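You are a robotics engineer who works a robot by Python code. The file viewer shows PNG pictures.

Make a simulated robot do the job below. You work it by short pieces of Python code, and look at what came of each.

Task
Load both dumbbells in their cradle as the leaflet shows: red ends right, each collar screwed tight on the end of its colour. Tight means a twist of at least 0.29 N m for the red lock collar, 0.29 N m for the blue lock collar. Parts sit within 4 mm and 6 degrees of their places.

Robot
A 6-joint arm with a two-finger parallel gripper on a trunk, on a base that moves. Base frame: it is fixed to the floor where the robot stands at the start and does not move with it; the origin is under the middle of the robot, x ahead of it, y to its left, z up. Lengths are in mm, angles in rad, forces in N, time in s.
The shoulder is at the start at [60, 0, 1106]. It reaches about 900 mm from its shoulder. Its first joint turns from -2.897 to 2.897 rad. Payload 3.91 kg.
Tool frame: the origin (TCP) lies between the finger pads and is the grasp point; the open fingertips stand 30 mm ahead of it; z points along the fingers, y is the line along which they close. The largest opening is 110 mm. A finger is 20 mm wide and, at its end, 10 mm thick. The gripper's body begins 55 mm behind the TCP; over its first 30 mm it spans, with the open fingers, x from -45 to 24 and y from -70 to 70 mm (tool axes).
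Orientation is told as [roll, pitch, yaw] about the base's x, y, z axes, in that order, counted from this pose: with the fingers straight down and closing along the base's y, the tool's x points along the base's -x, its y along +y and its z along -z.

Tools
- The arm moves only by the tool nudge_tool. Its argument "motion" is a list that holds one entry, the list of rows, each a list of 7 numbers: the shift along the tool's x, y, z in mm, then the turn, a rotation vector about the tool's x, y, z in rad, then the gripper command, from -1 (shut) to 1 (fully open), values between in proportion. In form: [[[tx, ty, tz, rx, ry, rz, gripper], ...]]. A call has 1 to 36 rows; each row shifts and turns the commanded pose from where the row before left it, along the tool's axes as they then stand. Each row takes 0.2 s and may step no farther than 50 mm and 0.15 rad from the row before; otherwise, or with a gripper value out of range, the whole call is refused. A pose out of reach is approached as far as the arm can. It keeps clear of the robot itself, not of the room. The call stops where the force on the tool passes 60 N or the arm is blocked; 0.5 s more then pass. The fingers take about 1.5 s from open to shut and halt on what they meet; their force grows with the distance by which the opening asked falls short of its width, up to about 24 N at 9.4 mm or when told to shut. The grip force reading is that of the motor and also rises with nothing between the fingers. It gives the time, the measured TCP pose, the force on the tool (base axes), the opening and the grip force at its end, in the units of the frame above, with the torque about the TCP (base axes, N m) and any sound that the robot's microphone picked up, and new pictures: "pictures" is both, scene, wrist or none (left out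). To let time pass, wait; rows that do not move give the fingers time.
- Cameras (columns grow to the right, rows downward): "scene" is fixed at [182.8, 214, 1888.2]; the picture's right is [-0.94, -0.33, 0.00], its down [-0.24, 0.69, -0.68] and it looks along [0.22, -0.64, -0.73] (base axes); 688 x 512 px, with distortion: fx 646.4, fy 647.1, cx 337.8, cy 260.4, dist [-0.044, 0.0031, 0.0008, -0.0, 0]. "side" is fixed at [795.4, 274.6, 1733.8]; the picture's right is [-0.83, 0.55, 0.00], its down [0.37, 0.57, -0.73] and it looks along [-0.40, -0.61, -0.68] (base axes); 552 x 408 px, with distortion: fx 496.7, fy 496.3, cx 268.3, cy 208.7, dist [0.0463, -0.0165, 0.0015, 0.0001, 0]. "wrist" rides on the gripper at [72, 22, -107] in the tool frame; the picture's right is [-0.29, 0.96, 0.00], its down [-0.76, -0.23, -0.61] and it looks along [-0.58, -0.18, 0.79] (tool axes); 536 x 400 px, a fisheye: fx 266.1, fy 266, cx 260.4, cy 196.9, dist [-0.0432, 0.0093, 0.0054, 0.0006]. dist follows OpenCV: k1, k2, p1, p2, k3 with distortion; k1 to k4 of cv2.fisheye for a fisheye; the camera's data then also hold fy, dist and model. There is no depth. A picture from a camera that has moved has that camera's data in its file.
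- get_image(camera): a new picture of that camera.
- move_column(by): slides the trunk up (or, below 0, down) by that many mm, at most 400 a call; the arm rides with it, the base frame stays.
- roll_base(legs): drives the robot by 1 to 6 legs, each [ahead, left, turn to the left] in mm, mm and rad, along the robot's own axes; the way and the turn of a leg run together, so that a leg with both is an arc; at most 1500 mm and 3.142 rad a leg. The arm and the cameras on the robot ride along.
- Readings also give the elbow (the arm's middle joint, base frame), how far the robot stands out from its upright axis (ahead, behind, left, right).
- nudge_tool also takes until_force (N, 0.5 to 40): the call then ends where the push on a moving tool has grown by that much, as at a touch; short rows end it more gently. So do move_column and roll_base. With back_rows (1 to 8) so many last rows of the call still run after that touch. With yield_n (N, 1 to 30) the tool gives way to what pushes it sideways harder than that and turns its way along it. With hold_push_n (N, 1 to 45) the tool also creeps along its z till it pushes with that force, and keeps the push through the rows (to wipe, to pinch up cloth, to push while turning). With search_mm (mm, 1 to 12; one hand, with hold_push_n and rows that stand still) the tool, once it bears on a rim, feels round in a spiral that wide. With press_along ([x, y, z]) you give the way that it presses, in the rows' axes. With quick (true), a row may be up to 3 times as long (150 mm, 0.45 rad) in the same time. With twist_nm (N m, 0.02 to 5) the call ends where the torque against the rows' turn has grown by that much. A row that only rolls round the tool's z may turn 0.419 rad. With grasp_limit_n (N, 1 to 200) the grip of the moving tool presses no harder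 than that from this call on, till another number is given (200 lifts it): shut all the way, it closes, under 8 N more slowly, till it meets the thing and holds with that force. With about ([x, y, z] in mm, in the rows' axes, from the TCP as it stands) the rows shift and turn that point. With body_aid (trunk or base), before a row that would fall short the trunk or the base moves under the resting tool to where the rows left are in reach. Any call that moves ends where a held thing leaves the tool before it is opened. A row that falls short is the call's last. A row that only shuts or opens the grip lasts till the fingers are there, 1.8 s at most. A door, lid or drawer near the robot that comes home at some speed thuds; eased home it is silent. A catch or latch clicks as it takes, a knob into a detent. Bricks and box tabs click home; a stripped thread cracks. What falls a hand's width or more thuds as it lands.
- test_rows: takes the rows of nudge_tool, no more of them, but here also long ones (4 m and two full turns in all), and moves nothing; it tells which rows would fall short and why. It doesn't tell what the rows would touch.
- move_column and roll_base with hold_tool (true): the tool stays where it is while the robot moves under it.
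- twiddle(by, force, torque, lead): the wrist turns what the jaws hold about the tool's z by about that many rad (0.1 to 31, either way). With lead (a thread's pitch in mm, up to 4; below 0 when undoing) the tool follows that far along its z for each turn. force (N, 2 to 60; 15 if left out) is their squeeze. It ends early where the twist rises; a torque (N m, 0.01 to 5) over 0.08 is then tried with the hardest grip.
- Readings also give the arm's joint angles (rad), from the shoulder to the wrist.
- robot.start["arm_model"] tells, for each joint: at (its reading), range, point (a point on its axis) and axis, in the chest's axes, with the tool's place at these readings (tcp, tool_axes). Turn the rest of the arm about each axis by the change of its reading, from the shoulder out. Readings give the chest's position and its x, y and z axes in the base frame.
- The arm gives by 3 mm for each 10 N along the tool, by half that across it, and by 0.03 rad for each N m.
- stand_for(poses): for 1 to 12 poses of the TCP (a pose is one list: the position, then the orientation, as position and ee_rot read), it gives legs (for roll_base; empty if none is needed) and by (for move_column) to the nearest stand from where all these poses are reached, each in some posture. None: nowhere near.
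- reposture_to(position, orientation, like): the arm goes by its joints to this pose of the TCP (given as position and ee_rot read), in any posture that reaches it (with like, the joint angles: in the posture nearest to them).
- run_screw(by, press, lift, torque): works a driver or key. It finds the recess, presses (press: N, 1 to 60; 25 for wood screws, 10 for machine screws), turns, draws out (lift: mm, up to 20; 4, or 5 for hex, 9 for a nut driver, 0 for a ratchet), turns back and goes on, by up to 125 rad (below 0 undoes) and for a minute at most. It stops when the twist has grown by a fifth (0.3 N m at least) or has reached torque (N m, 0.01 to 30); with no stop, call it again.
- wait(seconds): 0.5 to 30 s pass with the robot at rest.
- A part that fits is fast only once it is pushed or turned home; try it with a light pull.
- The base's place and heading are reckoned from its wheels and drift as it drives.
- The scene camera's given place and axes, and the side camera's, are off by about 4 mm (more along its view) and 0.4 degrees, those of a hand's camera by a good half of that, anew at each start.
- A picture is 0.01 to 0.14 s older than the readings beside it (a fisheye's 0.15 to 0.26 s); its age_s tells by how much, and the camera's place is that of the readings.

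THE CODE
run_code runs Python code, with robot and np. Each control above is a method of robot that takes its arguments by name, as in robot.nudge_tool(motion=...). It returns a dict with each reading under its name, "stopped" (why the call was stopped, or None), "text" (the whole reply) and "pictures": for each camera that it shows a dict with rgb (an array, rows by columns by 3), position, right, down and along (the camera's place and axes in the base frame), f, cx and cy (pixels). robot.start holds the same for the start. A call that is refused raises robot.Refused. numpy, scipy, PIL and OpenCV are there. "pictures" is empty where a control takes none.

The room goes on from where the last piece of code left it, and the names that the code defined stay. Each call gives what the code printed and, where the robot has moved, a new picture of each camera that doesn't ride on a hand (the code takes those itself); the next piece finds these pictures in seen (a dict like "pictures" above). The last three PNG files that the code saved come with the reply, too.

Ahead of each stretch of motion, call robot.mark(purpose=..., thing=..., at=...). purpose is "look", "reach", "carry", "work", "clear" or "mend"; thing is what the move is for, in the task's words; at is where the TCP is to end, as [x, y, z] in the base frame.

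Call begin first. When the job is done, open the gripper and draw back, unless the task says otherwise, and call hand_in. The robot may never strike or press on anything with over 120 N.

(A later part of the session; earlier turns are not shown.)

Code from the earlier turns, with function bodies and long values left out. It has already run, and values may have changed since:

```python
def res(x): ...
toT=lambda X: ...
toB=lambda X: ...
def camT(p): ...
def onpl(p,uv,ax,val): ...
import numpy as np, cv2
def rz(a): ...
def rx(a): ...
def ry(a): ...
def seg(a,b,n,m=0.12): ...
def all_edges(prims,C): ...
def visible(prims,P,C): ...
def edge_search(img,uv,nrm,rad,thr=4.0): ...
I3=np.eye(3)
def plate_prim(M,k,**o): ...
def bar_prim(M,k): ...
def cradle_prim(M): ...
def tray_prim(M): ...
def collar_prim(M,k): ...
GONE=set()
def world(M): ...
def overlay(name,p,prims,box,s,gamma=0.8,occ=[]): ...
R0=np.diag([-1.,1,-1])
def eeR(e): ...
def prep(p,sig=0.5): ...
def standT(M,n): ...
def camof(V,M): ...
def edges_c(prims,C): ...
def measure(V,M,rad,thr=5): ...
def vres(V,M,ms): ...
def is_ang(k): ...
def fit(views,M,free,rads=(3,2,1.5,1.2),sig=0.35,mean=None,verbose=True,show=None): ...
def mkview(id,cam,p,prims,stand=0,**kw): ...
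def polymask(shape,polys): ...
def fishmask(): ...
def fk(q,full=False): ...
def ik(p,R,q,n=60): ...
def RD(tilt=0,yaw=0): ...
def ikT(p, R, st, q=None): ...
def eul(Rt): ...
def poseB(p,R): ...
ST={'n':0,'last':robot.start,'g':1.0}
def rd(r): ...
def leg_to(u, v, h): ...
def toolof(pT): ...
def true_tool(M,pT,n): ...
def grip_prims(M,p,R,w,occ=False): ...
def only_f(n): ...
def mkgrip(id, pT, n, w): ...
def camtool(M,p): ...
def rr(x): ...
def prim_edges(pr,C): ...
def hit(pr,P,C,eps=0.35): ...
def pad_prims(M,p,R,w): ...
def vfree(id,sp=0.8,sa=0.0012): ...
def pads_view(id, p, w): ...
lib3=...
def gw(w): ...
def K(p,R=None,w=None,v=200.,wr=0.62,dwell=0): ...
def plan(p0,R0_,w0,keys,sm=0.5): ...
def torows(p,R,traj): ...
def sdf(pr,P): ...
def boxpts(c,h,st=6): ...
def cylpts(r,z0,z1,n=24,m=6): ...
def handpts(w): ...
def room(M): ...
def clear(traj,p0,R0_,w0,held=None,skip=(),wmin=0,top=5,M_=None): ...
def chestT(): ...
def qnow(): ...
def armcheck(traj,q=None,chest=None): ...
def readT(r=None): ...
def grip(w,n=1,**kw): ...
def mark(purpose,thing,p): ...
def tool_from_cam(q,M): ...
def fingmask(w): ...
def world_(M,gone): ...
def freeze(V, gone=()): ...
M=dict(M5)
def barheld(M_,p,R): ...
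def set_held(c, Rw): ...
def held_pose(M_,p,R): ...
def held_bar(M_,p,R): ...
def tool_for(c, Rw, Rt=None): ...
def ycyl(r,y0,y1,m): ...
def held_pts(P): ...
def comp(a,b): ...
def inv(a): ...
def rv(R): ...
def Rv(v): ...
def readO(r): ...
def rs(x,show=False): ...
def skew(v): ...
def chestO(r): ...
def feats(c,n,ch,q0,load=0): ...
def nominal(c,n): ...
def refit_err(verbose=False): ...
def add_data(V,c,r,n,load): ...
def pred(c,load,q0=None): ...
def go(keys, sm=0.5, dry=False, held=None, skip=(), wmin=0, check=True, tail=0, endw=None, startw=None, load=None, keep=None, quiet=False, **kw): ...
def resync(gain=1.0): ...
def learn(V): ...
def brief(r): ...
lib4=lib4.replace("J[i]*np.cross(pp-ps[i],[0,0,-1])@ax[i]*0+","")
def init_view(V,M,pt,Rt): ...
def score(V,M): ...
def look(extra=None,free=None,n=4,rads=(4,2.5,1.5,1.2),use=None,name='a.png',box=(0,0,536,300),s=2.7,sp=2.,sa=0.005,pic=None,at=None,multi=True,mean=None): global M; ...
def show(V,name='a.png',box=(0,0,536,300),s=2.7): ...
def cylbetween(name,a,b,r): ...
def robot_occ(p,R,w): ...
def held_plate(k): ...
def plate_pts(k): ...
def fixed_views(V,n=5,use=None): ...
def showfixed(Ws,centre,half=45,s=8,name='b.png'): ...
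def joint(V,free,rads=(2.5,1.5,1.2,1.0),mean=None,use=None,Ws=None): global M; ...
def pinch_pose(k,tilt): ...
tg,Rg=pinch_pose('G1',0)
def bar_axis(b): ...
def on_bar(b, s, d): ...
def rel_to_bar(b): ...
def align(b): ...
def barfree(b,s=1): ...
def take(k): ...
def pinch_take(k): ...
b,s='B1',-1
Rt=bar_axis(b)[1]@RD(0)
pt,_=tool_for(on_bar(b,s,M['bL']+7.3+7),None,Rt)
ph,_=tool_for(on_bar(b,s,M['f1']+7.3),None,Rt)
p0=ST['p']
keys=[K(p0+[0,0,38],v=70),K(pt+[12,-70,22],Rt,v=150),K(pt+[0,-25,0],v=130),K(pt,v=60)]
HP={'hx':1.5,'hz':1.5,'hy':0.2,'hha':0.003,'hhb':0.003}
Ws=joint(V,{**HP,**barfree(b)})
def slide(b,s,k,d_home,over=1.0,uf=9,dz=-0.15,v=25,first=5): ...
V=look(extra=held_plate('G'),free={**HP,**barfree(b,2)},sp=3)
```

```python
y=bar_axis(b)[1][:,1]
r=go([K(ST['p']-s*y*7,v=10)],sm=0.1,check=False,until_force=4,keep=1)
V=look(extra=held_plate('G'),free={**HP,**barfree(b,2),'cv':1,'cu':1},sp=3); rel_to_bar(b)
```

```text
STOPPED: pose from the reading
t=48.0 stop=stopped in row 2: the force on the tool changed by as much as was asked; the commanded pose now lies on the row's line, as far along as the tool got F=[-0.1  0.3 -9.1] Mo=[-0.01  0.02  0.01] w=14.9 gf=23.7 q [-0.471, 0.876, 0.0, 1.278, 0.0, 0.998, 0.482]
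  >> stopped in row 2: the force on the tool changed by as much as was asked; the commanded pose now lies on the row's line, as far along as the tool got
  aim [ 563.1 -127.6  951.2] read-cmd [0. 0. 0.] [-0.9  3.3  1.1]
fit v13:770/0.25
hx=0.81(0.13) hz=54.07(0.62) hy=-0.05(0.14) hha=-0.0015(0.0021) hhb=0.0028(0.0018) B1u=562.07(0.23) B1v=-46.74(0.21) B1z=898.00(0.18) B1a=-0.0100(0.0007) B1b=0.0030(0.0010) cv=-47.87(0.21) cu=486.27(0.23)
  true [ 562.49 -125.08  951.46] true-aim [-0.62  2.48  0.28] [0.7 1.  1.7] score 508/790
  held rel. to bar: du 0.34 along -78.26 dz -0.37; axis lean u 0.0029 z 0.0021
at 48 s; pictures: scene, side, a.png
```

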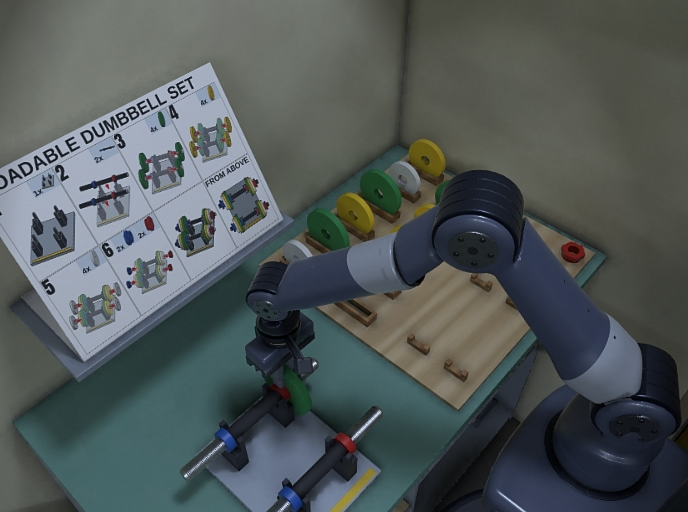

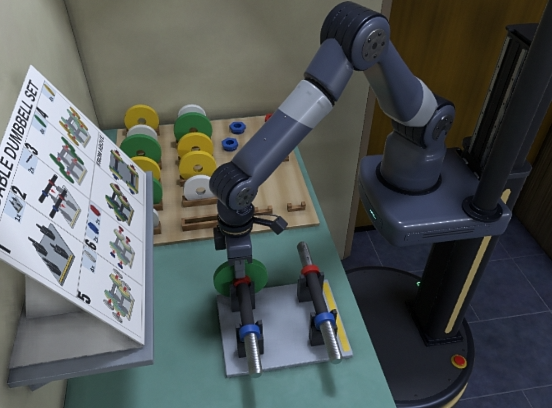

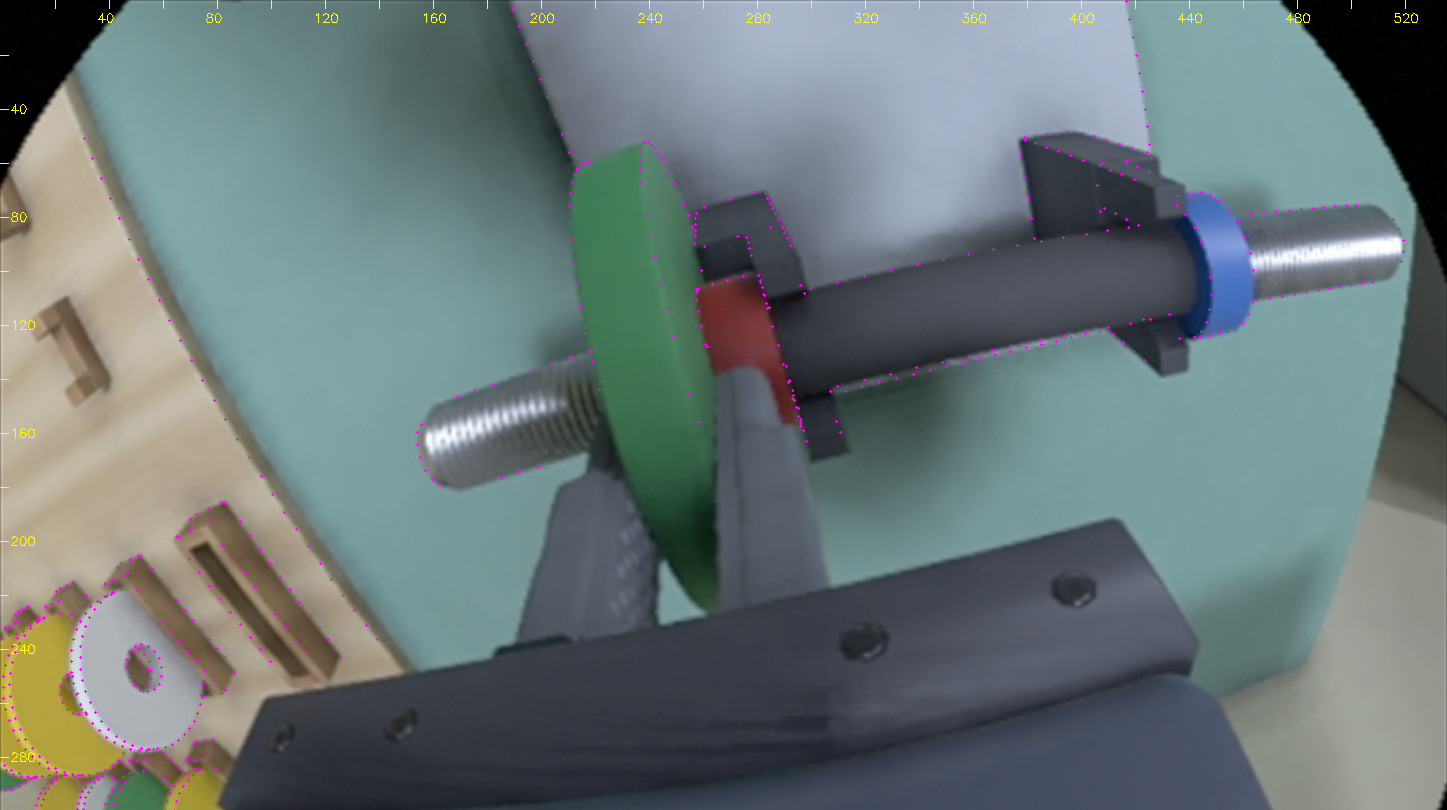

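```python
M.update(cv=-46.8,cu=486.35,B1z=898.9,B1b=0.,B1u=561.9)
src=lib4[lib4.index('def go('):lib4.index('def resync')]
src=src.replace("""        a=readO(r); ST['c']=(a[0],ST['c'][1]); ST['p']=nominal(ST['c'],ST['n'])[0]+ep; ST['sure']=False; print('  STOPPED: pose from the reading')""",
"""        import re
        a=readO(r); m=re.search(r'row (\\d+)',r['stopped']); j=min(i+int(m.group(1))-1,len(cs)-1) if m else len(cs)-1
        A_=cs[j-1] if j>0 else c_start; B_=cs[j]; d=B_[0]-A_[0]; L_=np.linalg.norm(d)
        pc=A_[0]+d*((a[0]-A_[0])@d)/L_**2 if L_>0.05 and "row's line" in r['stopped'] else a[0]
        ST['c']=(pc,B_[1]); ST['w']=B_[2]; ST['p']=nominal(ST['c'],ST['n'])[0]+ep; ST['R']=Rv(er)@nominal(ST['c'],ST['n'])[1]""")
src=src.replace("    cs=[]; ep=","    c_start=ST['c']; cs=[]; ep=")
exec(src); GOSRC=src
def brief(r):
    print('t=%.1f F=%s Mo=%s w=%.1f gf=%.1f'%(r['time_s'],np.round(toT(r.get('mean force',r['force'])),1),np.round(toT(r['moment']),2),r['grip_width'],r['grasp_force']),'q',r['joint angles'])
    known=('time_s','position','ee_rot','force','mean force','moment','grip_width','grasp_force','joint angles','elbow','trunk','robot x','stands out','chest','joints allow')
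    for l in r['text'].split('\n'):
        if not l.startswith(known): print('  >>',l)
ONBAR={}
def put(k,b,s,d):
    c=on_bar(b,s,d); M.update({k+'u':c[0],k+'v':c[1],k+'z':c[2]-0.7,k+'a':M[b+'a'],k+'b':0.}); GONE.discard(k); ONBAR[k]=(b,s); ST['load']=0
put('G1',b,s,78.2)
mark('clear','green plate',ST['p']); grip(27)
k='G2'; tg,Rg=pinch_pose(k,7)
mark('reach','second green plate',tg)
p0=ST['p']
keys=[K(p0+[0,0,55],None,30,v=120),K((600,-600,1012),Rg,40,v=230),K(tg-Rg[:,2]*66,v=180),K(tg-Rg[:,2]*42,v=100)]
go(keys)
PF=lambda k:{k+'u':0.5,k+'v':0.7,k+'z':0.4,k+'a':0.01,k+'b':0.02}
V=look(free=PF(k)); learn(V)
Ws=joint(V,{**PF('G1'),**barfree('B1'),**barfree('B2'),'cu':0.5,'cv':0.5,'cyaw':0.003})
```

```text
t=49.0 F=[-0.5  0.3 -1.8] Mo=[-0.03  0.03 -0.01] w=26.8 gf=0.0 q [-0.471, 0.876, 0.0, 1.278, 0.002, 0.997, 0.48]
21 rows; fing/G1 4.2@2 fing/B1f 8.0@0 fing/B1e 15.2@0 fing/B1h 15.3@0 fing/G2 17.0@20
t=53.8 F=[-0.3  0.7 -0.2] Mo=[-0.03 -0.01 -0.01] w=40.1 gf=0.0 q [0.637, 1.089, 0.0, 0.74, 0.068, 1.216, -0.667]
  aim [ 619.8 -743.2  981.6] read-cmd [0.1 0.5 2.7] [4.5 0.1 2.7]
fit v14:810/0.28
G2u=626.87(0.18) G2v=-743.22(0.08) G2z=882.67(0.28) G2a=0.0007(0.0013) G2b=-0.0004(0.0018)
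  true [ 619.67 -743.52  982.42] true-aim [-0.14 -0.36  0.85] [-1.4 -2.3  6.8] score 492/819
fit v14:806/0.27 v14scene:1970/0.15 v14side:1699/0.17
G1u=561.42(0.12) G1v=-124.68(0.16) G1z=898.12(0.23) G1a=-0.0174(0.0026) G1b=-0.0051(0.0029) B1u=561.98(0.07) B1v=-46.25(0.10) B1z=898.91(0.16) B1a=-0.0105(0.0008) B1b=0.0000(0.0008) B2u=410.88(0.06) B2v=-47.66(0.10) B2z=899.47(0.15) B2a=-0.0071(0.0007) B2b=0.0012(0.0008) cu=486.36(0.05) cv=-46.81(0.06) cyaw=0.0005(0.0007)
  true [ 619.67 -743.52  982.42] shift [-0.    0.01  0.  ]
at 54 s; pictures: scene, side, a.png
```

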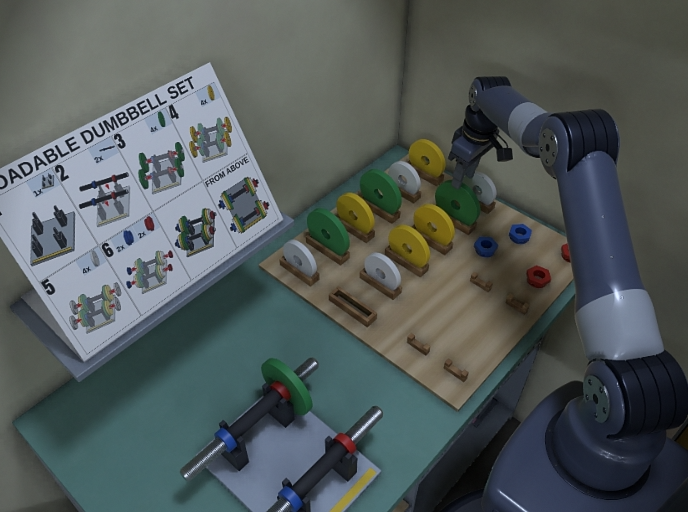

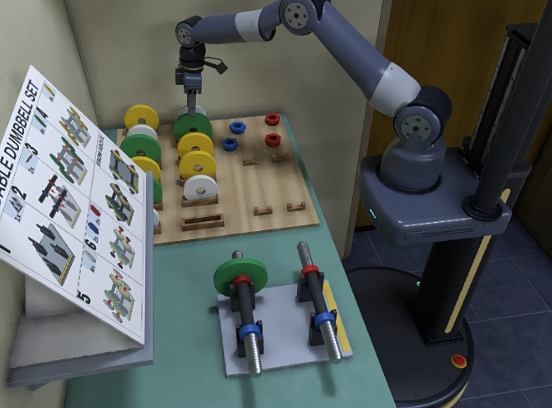

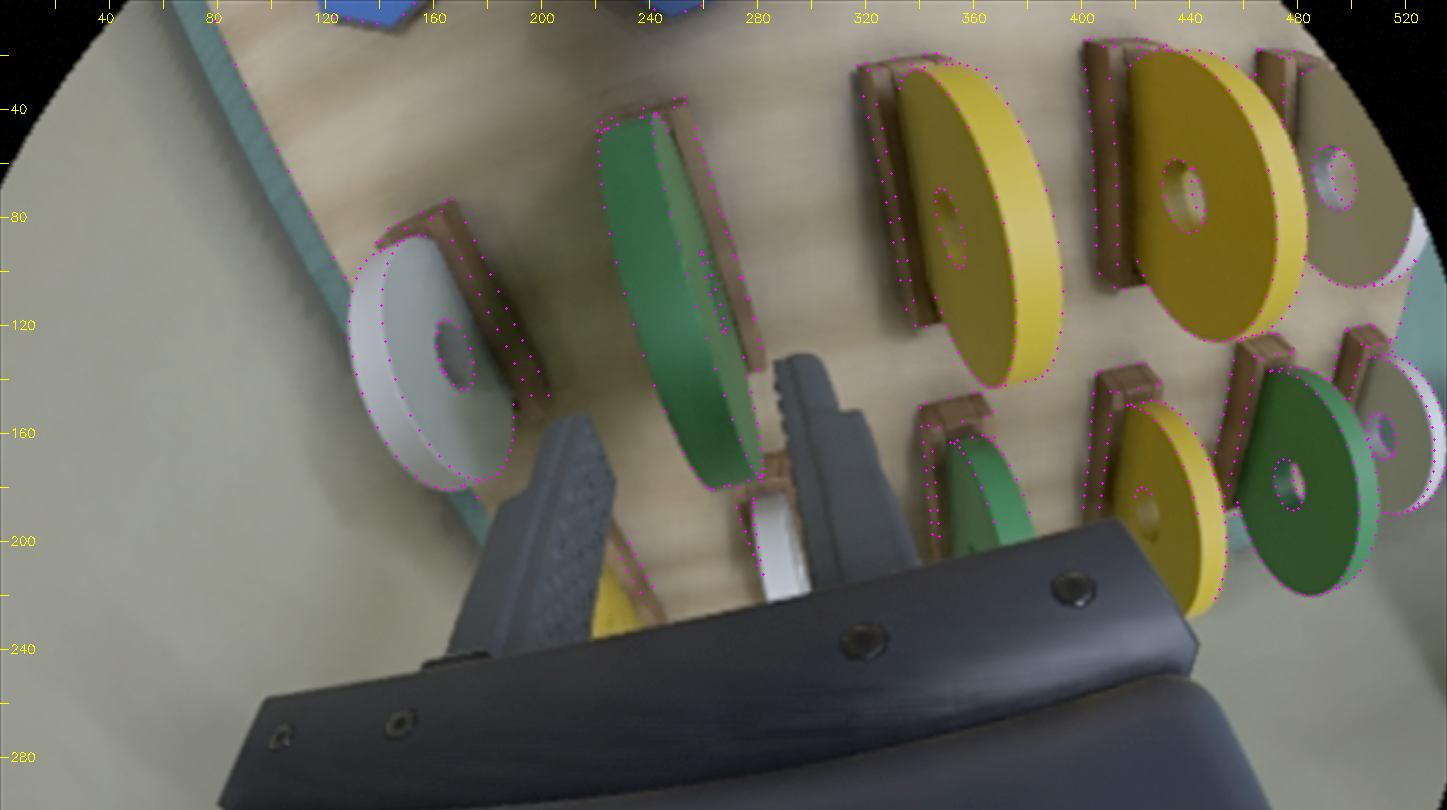

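```python
def pinch(k,tilt,raise_=1.0):
    global V
    tg,Rg=pinch_pose(k,tilt); tg=tg+[0,0,raise_]
    r=go([K(tg-Rg[:,2]*28,Rg,36,v=60),K(tg,Rg,30,v=70)],sm=0.4,endw=0)
    assert not r['stopped'] and 12<r['grip_width']<17
    V=look(free={**PF(k),k+'z':0.2,k+'u':0.2},multi=False,name=None); learn(V)
    pinch_take(k)
def check_tip(b,col,fr=None):
    global V,Ws
    V=look(extra=held_plate(col),free={**(fr or HP),**barfree(b)},sp=3); rel_to_bar(b)
    Ws=joint(V,{**(fr or HP),**barfree(b)}); d=rel_to_bar(b); showfixed(Ws,held_pose(M,ST['p'],ST['R'])[0]); learn(V); return d
pinch('G2',7)
b,s='B2',-1
Rt=bar_axis(b)[1]@RD(np.radians(7))
pt,_=tool_for(on_bar(b,s,M['bL']+7.3+7),None,Rt); ph,_=tool_for(on_bar(b,s,M['f1']+7.3),None,Rt)
mark('carry','second green plate',ph)
p0=ST['p']
keys=[K(p0+[0,0,42],v=70),K((480,-715,1000),Rt,v=170),K(pt+[15,-150,35],v=220),K(pt+[0,-28,0],v=150),K(pt,v=50)]
go(keys,held=held_pts(plate_pts('G')),wmin=15,load=11,dry=True)
```

```text
6 rows; fing/G2 7.6@5 body/G2 55.3@5 fing/Y2 55.4@5 fing/W2 58.5@5 body/Y2 72.6@5
t=55.8 F=[-0.8  0.1 -0.6] Mo=[-0.01 -0.02  0.02] w=15.3 gf=23.5 q [0.632, 1.155, 0.0, 0.738, 0.068, 1.154, -0.66]
  aim [ 625.  -743.2  941.1] read-cmd [-0.1  1.   2. ] [ 2.  -2.3  5.3]
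fit v15:596/0.26
G2u=626.85(0.13) G2v=-743.31(0.12) G2z=882.68(0.19) G2a=0.0011(0.0026) G2b=0.0051(0.0028)
  true [ 625.22 -743.18  941.13] true-aim [0.18 0.04 0.08] [-1.  -0.4  1.2] score 364/612
in hand [ 5.53 -0.07 58.22]
26 rows; held/rack -8.9@0 held/tray 3.5@0 held/B2t 8.7@25 held/B2e 11.2@25 held/table 11.5@0
   ikerr 0.0 qmin [-0.49  0.34  0.72 -0.11  0.55 -0.78] qmax [0.74 1.15 2.06 0.09 1.2  0.58] maxstep 0.14 arm:{}
   every row is in reach
at 56 s; pictures: scene, side
```

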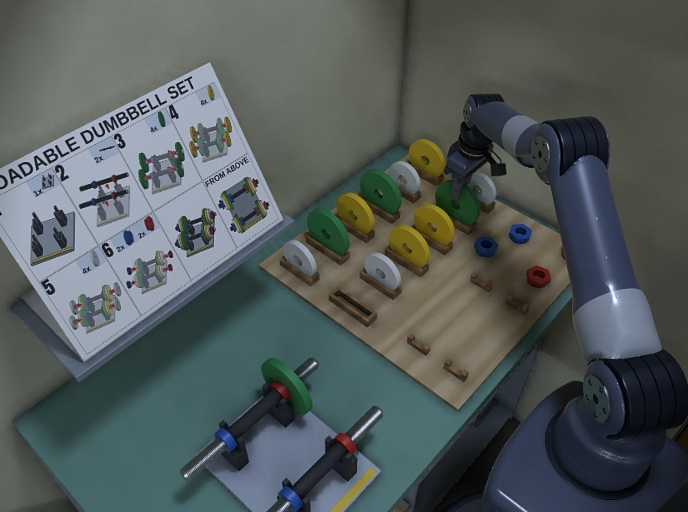

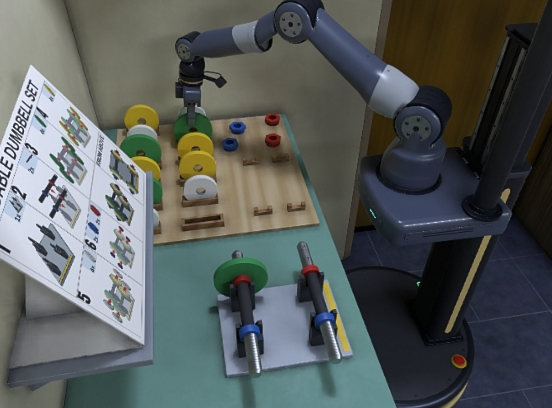

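```python
src=lib3[lib3.index('def clear('):lib3.index('def chestT')]
src=src.replace("top=5","top=7").replace("                    if sdf(pr,c[None])","                    if nm=='held' and i<3 and pr[1] in ('rack','tray','table'): continue\n                    if sdf(pr,c[None])")
exec(src)
go(keys,held=held_pts(plate_pts('G')),wmin=15,load=11)
d=check_tip(b,'G')
```

```text
26 rows; held/B2t 8.7@25 held/rack 10.8@3 held/B2e 11.2@25 fing/B2e 15.9@25 fing/B2t 18.9@25 held/table 25.2@23 held/tray 29.4@3
t=61.5 F=[ -0.5  -0.4 -11. ] Mo=[ 0.02  0.04 -0.02] w=15.3 gf=23.5 q [-0.476, 0.483, 0.0, 2.002, -0.113, 0.555, 0.576]
  aim [ 408.1 -213.7  957.7] read-cmd [ 0.2 -0.  -0. ] [-0.8 -6.  -2.6]
fit v16:751/0.19
hx=5.60(0.12) hz=57.66(0.37) hy=-0.04(0.10) hha=-0.0010(0.0017) hhb=0.0019(0.0014) B2u=410.85(0.12) B2v=-47.66(0.13) B2z=899.33(0.18) B2a=-0.0084(0.0009) B2b=0.0016(0.0009)
  true [ 408.33 -214.24  957.29] true-aim [ 0.24 -0.54 -0.44] [-2.8 -2.4 -1.1] score 512/772
  held rel. to bar: du 0.48 along -166.72 dz 0.32; axis lean u 0.0006 z -0.0012
fit v16:742/0.19 v16scene:1830/0.14 v16side:1789/0.16
hx=6.14(0.08) hz=57.25(0.19) hy=-0.03(0.07) hha=-0.0043(0.0015) hhb=0.0008(0.0011) B2u=410.87(0.05) B2v=-47.67(0.06) B2z=899.33(0.10) B2a=-0.0076(0.0006) B2b=0.0023(0.0007)
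  true [ 408.36 -214.28  957.32] shift [ 0.02 -0.04  0.03]
  held rel. to bar: du -0.25 along -166.74 dz 0.81; axis lean u 0.0047 z -0.0025
at 61 s; pictures: scene, side, a.png, b.png
```

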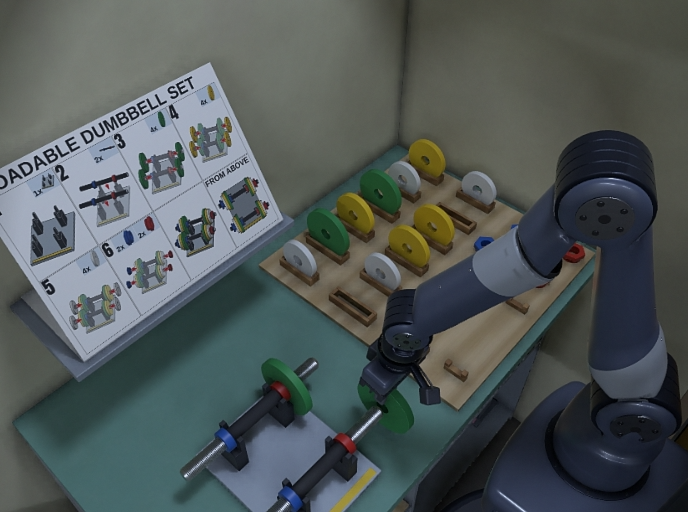

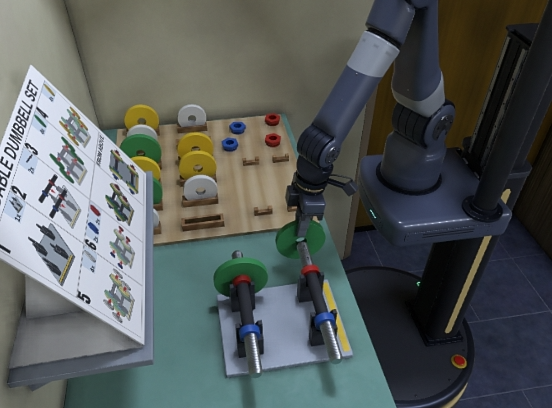

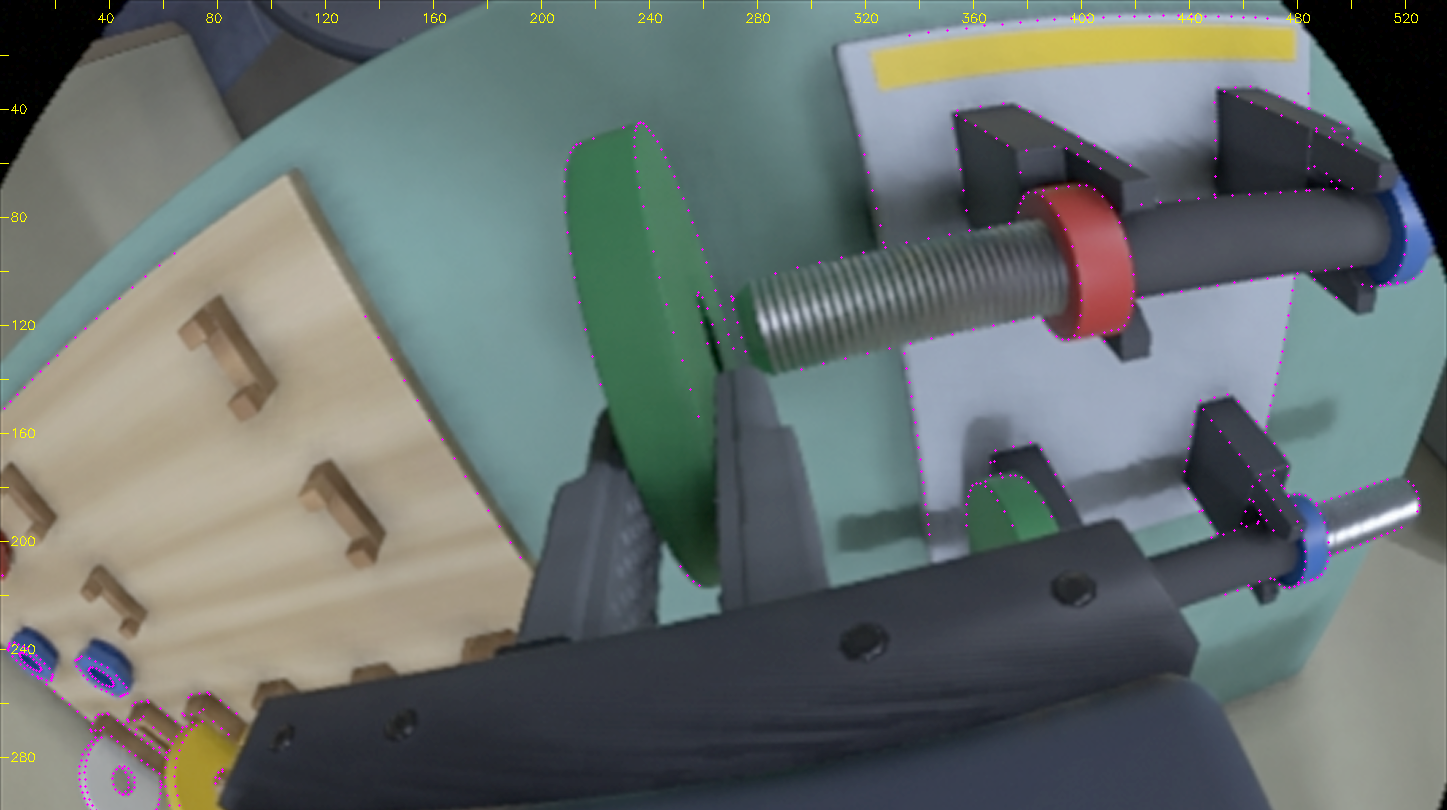

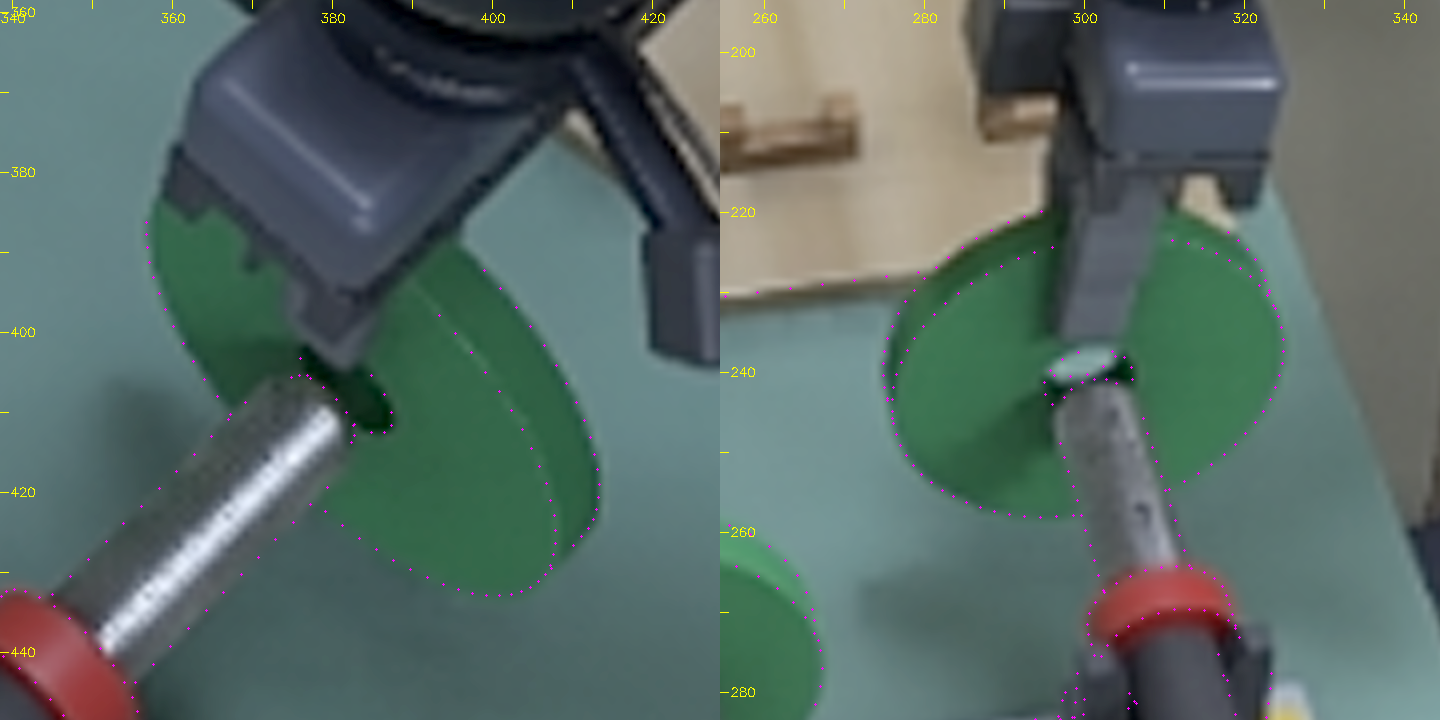

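```python
def check_home(b,col,fr=None,name='a.png'):
    global V
    V=look(extra=held_plate(col),free={**(fr or HP),b+'u':0.5,b+'v':1,b+'a':0.005},sp=3,name=name); return rel_to_bar(b)
r=slide(b,s,'G',M['f1']+M['tG']/2,over=5.5,uf=8,dz=0)
d=check_home(b,'G')
```

```text
held rel. to bar: du -0.25 along -166.74 dz 0.81; axis lean u 0.0047 z -0.0025
t=66.0 F=[ 0.9 -5.4 -9.6] Mo=[-0.23 -0.02  0.03] w=15.3 gf=24.1 q [-0.691, 0.578, 0.0, 1.834, -0.131, 0.651, 0.792]
  aim [ 409.3 -120.   956.7] read-cmd [-0.2 -4.   0.4] [-5.8  2.5  0.5]
fit v17:686/0.22
hx=5.74(0.11) hz=57.49(0.39) hy=-0.14(0.11) hha=-0.0024(0.0018) hhb=0.0005(0.0015) B2u=410.88(0.09) B2v=-47.42(0.07) B2a=-0.0071(0.0005)
  true [ 408.02 -125.28  957.87] true-aim [-1.3  -5.28  1.13] [-4.7 -0.6  0.8] score 469/708
  held rel. to bar: du -0.83 along -78.23 dz 0.96; axis lean u -0.0022 z -0.0052
at 66 s; pictures: scene, side, a.png
```

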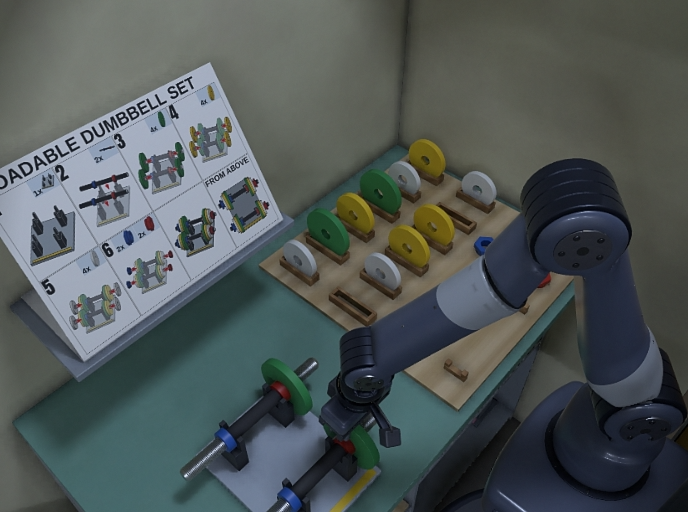

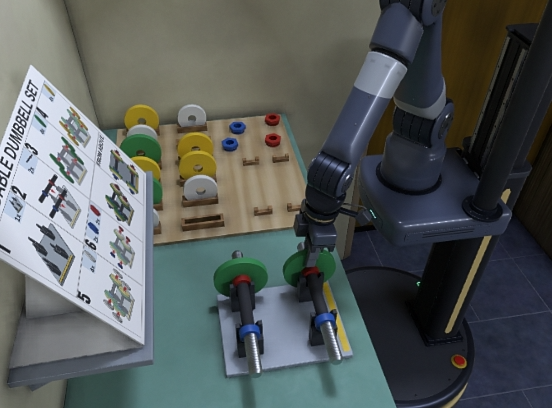

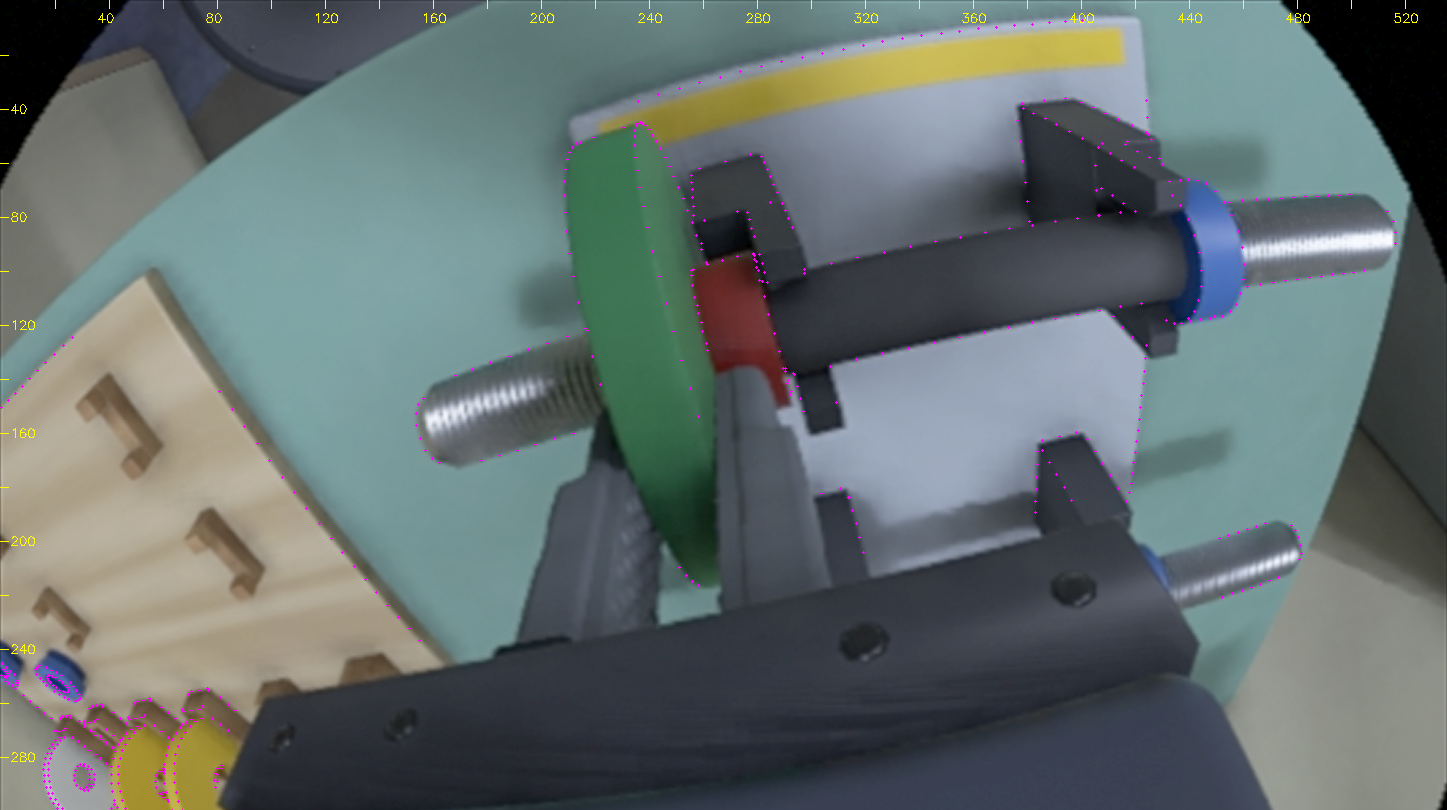

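```python
def release(w,thing,ease=0.85):
    # open while taking the spring out of the arm
    mark('clear',thing,ST['p'])
    a=readO(ST['last']); d=(a[0]-ST['c'][0]); d=ease*d if np.linalg.norm(d)>2 else 0*d
    c=(ST['c'][0]+d,ST['c'][1]); rows=torows(ST['c'][0],ST['c'][1],[(c[0],c[1],w)])+[[0,0,0,0,0,0,gw(w)]]
    if not d.any(): rows=rows[1:]
    r=rd(robot.nudge_tool(motion=[rows])); ST['c']=c; ST['w']=w; ST['load']=0; brief(r); return r
put('G2',b,s,78.2)
release(27,'second green plate')
k='G3'; tg,Rg=pinch_pose(k,20)
mark('reach','third green plate',tg)
p0=ST['p']
keys=[K(p0+[0,0,60],None,30,v=120),K((620,-440,1020),Rg,40,v=230),K(tg-Rg[:,2]*66,v=180),K(tg-Rg[:,2]*42,v=100)]
go(keys,dry=True)
go(keys,check=False)
V=look(free=PF(k)); learn(V)
Ws=joint(V,{**PF('G2'),**barfree('B1'),**barfree('B2'),'cu':0.5,'cv':0.5,'cyaw':0.003})
```

```text
t=66.5 F=[-0.5  0.1 -0.1] Mo=[0.   0.   0.01] w=26.7 gf=0.0 q [-0.688, 0.574, 0.0, 1.836, -0.131, 0.649, 0.789]
19 rows; fing/G2 6.0@0 fing/B2f 13.8@0 fing/G3 15.7@18 fing/B2h 20.9@0 fing/B2e 21.2@0 fing/prong 29.1@0 body/G2 61.3@0
   ikerr 0.0 qmin [-0.7   0.42  0.86 -0.14  0.66 -0.22] qmax [0.17 1.05 1.84 0.08 0.89 0.8 ] maxstep 0.15 arm:{}
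   every row is in reach
t=70.6 F=[-0.1 -0.2 -0.3] Mo=[-0.01 -0.04 -0.01] w=39.2 gf=0.0 q [0.169, 1.052, 0.0, 0.867, 0.061, 0.887, -0.201]
  aim [ 763.5 -470.5  978.8] read-cmd [-0.3 -0.5  1.1] [-3.7  3.6 -1.3]
fit v18:627/0.28
G3u=782.75(0.21) G3v=-470.33(0.08) G3z=883.02(0.24) G3a=0.0012(0.0013) G3b=0.0038(0.0016)
  true [ 760.75 -471.86  979.43] true-aim [-2.72 -1.37  0.59] [-1.3  3.3 -2.6] score 397/645
fit v18:624/0.27 v18scene:1453/0.15 v18side:1511/0.17
G2u=410.71(0.11) G2v=-124.37(0.16) G2z=898.14(0.24) G2a=-0.0076(0.0026) G2b=-0.0044(0.0027) B1u=561.96(0.07) B1v=-46.23(0.10) B1z=898.92(0.16) B1a=-0.0107(0.0008) B1b=0.0001(0.0008) B2u=410.78(0.06) B2v=-45.94(0.10) B2z=899.35(0.16) B2a=-0.0070(0.0008) B2b=0.0023(0.0008) cu=486.34(0.06) cv=-46.86(0.07) cyaw=0.0007(0.0007)
  true [ 760.76 -471.86  979.43] shift [0.   0.   0.01]
at 71 s; pictures: scene, side, a.png
```

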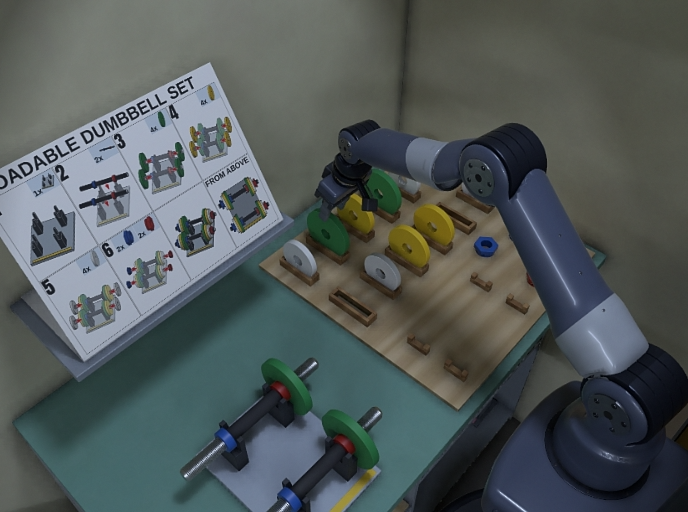

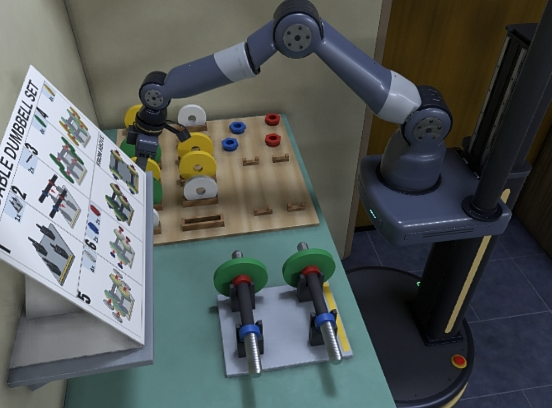

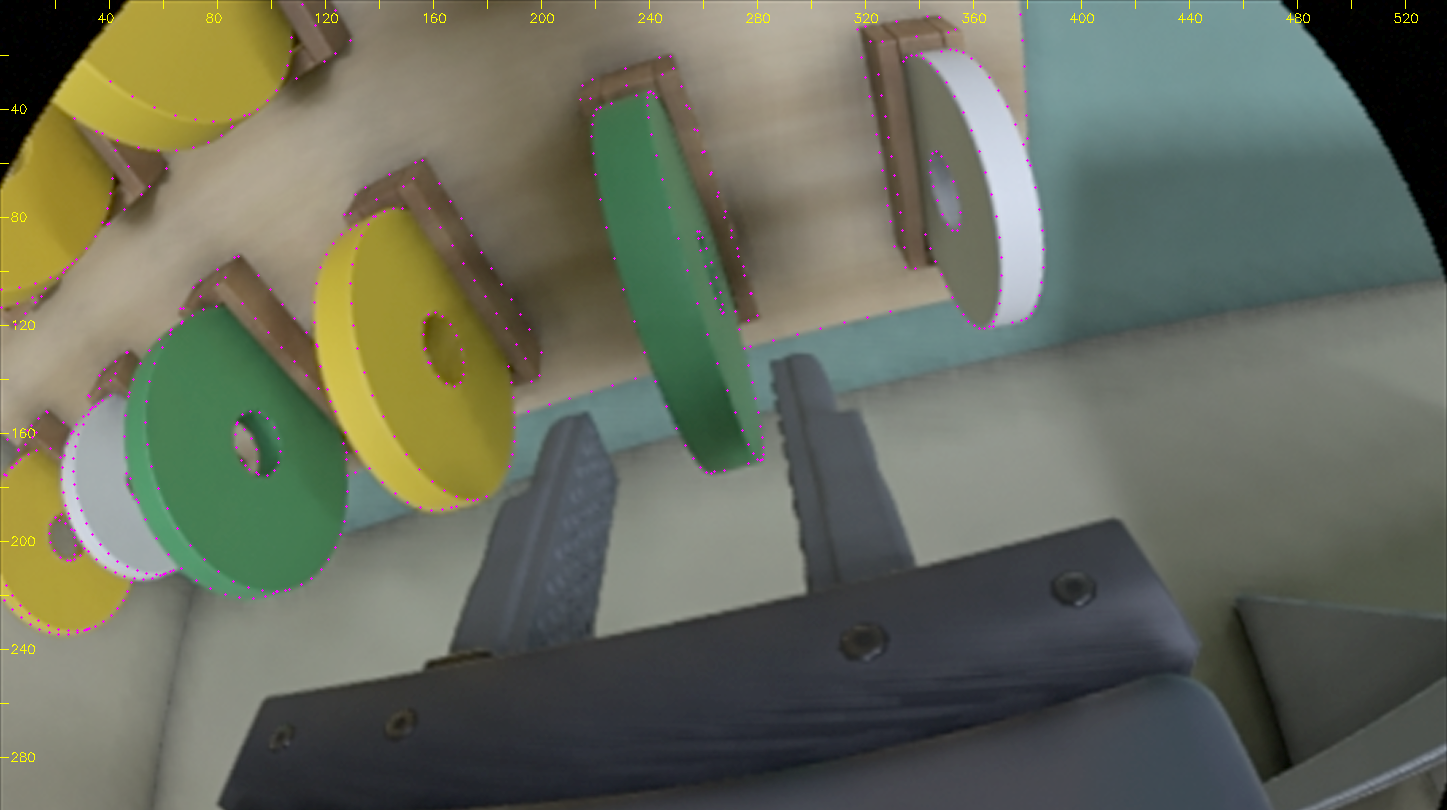

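```python
pinch('G3',20)
b,s='B2',1
Rt=bar_axis(b)[1]@RD(np.radians(20))
pt,_=tool_for(on_bar(b,s,M['bL']+7.3+7),None,Rt); ph,_=tool_for(on_bar(b,s,M['f1']+7.3),None,Rt)
p0=ST['p']
keys=[K(p0+[0,0,38],v=70),K(p0+[-45,0,105],Rt,v=150),K((590,-400,1090),v=200),K((440,-120,1098),v=220),K(pt+[5,-20,110],v=220),K(pt+[0,22,70],v=160),K(pt+[0,20,0],v=130),K(pt,v=45)]
tr=go(keys,held=held_pts(plate_pts('G')),wmin=15,load=11,dry=True)
```

```text
6 rows; fing/G3 7.4@5 body/G3 53.0@5 fing/Y3 55.2@4 fing/W3 58.3@5 body/Y3 70.7@5 body/shelf 92.3@4 body/bracket 94.0@5
t=72.7 F=[ 2.  -0.2 -0.8] Mo=[-0.07  0.03 -0.01] w=15.1 gf=23.5 q [0.164, 1.154, 0.0, 0.794, 0.068, 0.857, -0.209]
  aim [ 777.6 -470.3  940.6] read-cmd [-0.4  0.4  2.3] [-0.3  2.7  3.9]
fit v19:474/0.31
G3u=782.67(0.12) G3v=-470.31(0.08) G3z=883.09(0.16) G3a=0.0030(0.0019) G3b=0.0017(0.0023)
  true [ 778.85 -470.24  938.94] true-aim [ 1.23  0.09 -1.67] [ 0.7 -0.9  5.5] score 281/491
in hand [15.56 -0.13 53.78]
32 rows; held/B2t 8.7@31 held/B2e 11.2@31 fing/B2e 12.1@31 held/rack 14.2@3 fing/B2t 15.1@30 held/table 25.7@29 held/G2 29.6@18
   ikerr 0.0 qmin [-1.13  0.27  0.8  -0.4   0.78 -0.22] qmax [0.17 1.14 1.76 0.07 1.08 1.35] maxstep 0.15 arm:{}
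   every row is in reach
at 73 s; pictures: scene, side
```

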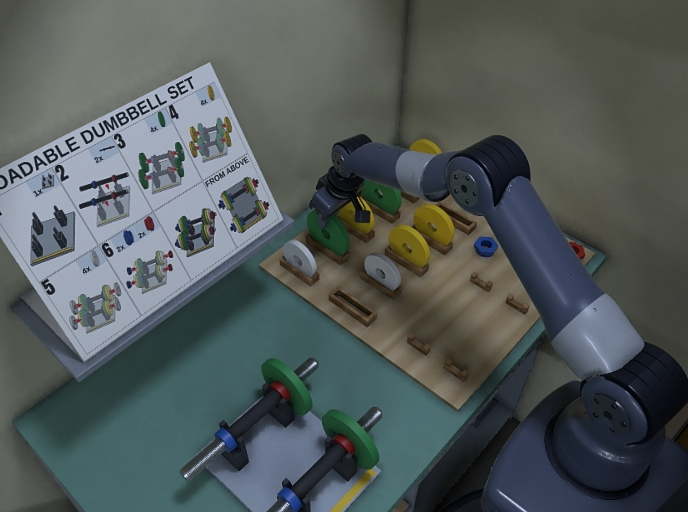

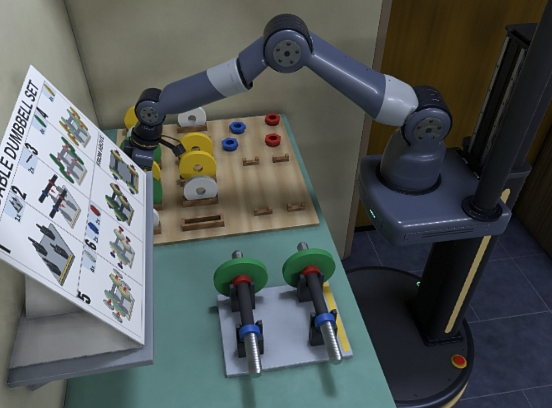

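```python
mark('carry','third green plate',ph)
go(keys,check=False,load=11)
d=check_tip(b,'G')
```

```text
t=79.6 F=[ -0.4   0.2 -10.7] Mo=[-0.05  0.01 -0.03] w=15.1 gf=23.7 q [-1.1, 0.913, 0.0, 1.237, -0.4, 0.874, 1.34]
  aim [408.2 119.9 955.6] read-cmd [-0.2 -1.4  0. ] [-3.5 -1.8  0. ]
fit v20:874/0.27
hx=15.50(0.10) hz=53.33(0.23) hy=-0.01(0.07) hha=-0.0023(0.0015) hhb=0.0001(0.0014) B2u=410.56(0.16) B2v=-45.53(0.24) B2z=899.56(0.17) B2a=-0.0041(0.0011) B2b=0.0022(0.0008)
  true [408.27 118.1  955.38] true-aim [ 0.09 -1.83 -0.22] [0.6 0.4 2.5] score 531/902
  held rel. to bar: du 0.69 along 163.77 dz 0.05; axis lean u 0.0025 z 0.0017
fit v20:863/0.27 v20scene:1723/0.14 v20side:1753/0.15
hx=15.52(0.08) hz=53.39(0.16) hy=-0.01(0.06) hha=-0.0029(0.0013) hhb=0.0003(0.0011) B2u=410.76(0.08) B2v=-45.89(0.14) B2z=899.36(0.12) B2a=-0.0070(0.0009) B2b=0.0011(0.0007)
  true [408.34 118.09 955.45] shift [ 0.07 -0.01  0.07]
  held rel. to bar: du 0.09 along 164.13 dz 0.43; axis lean u 0.0003 z 0.0033
at 80 s; pictures: scene, side, a.png, b.png
```

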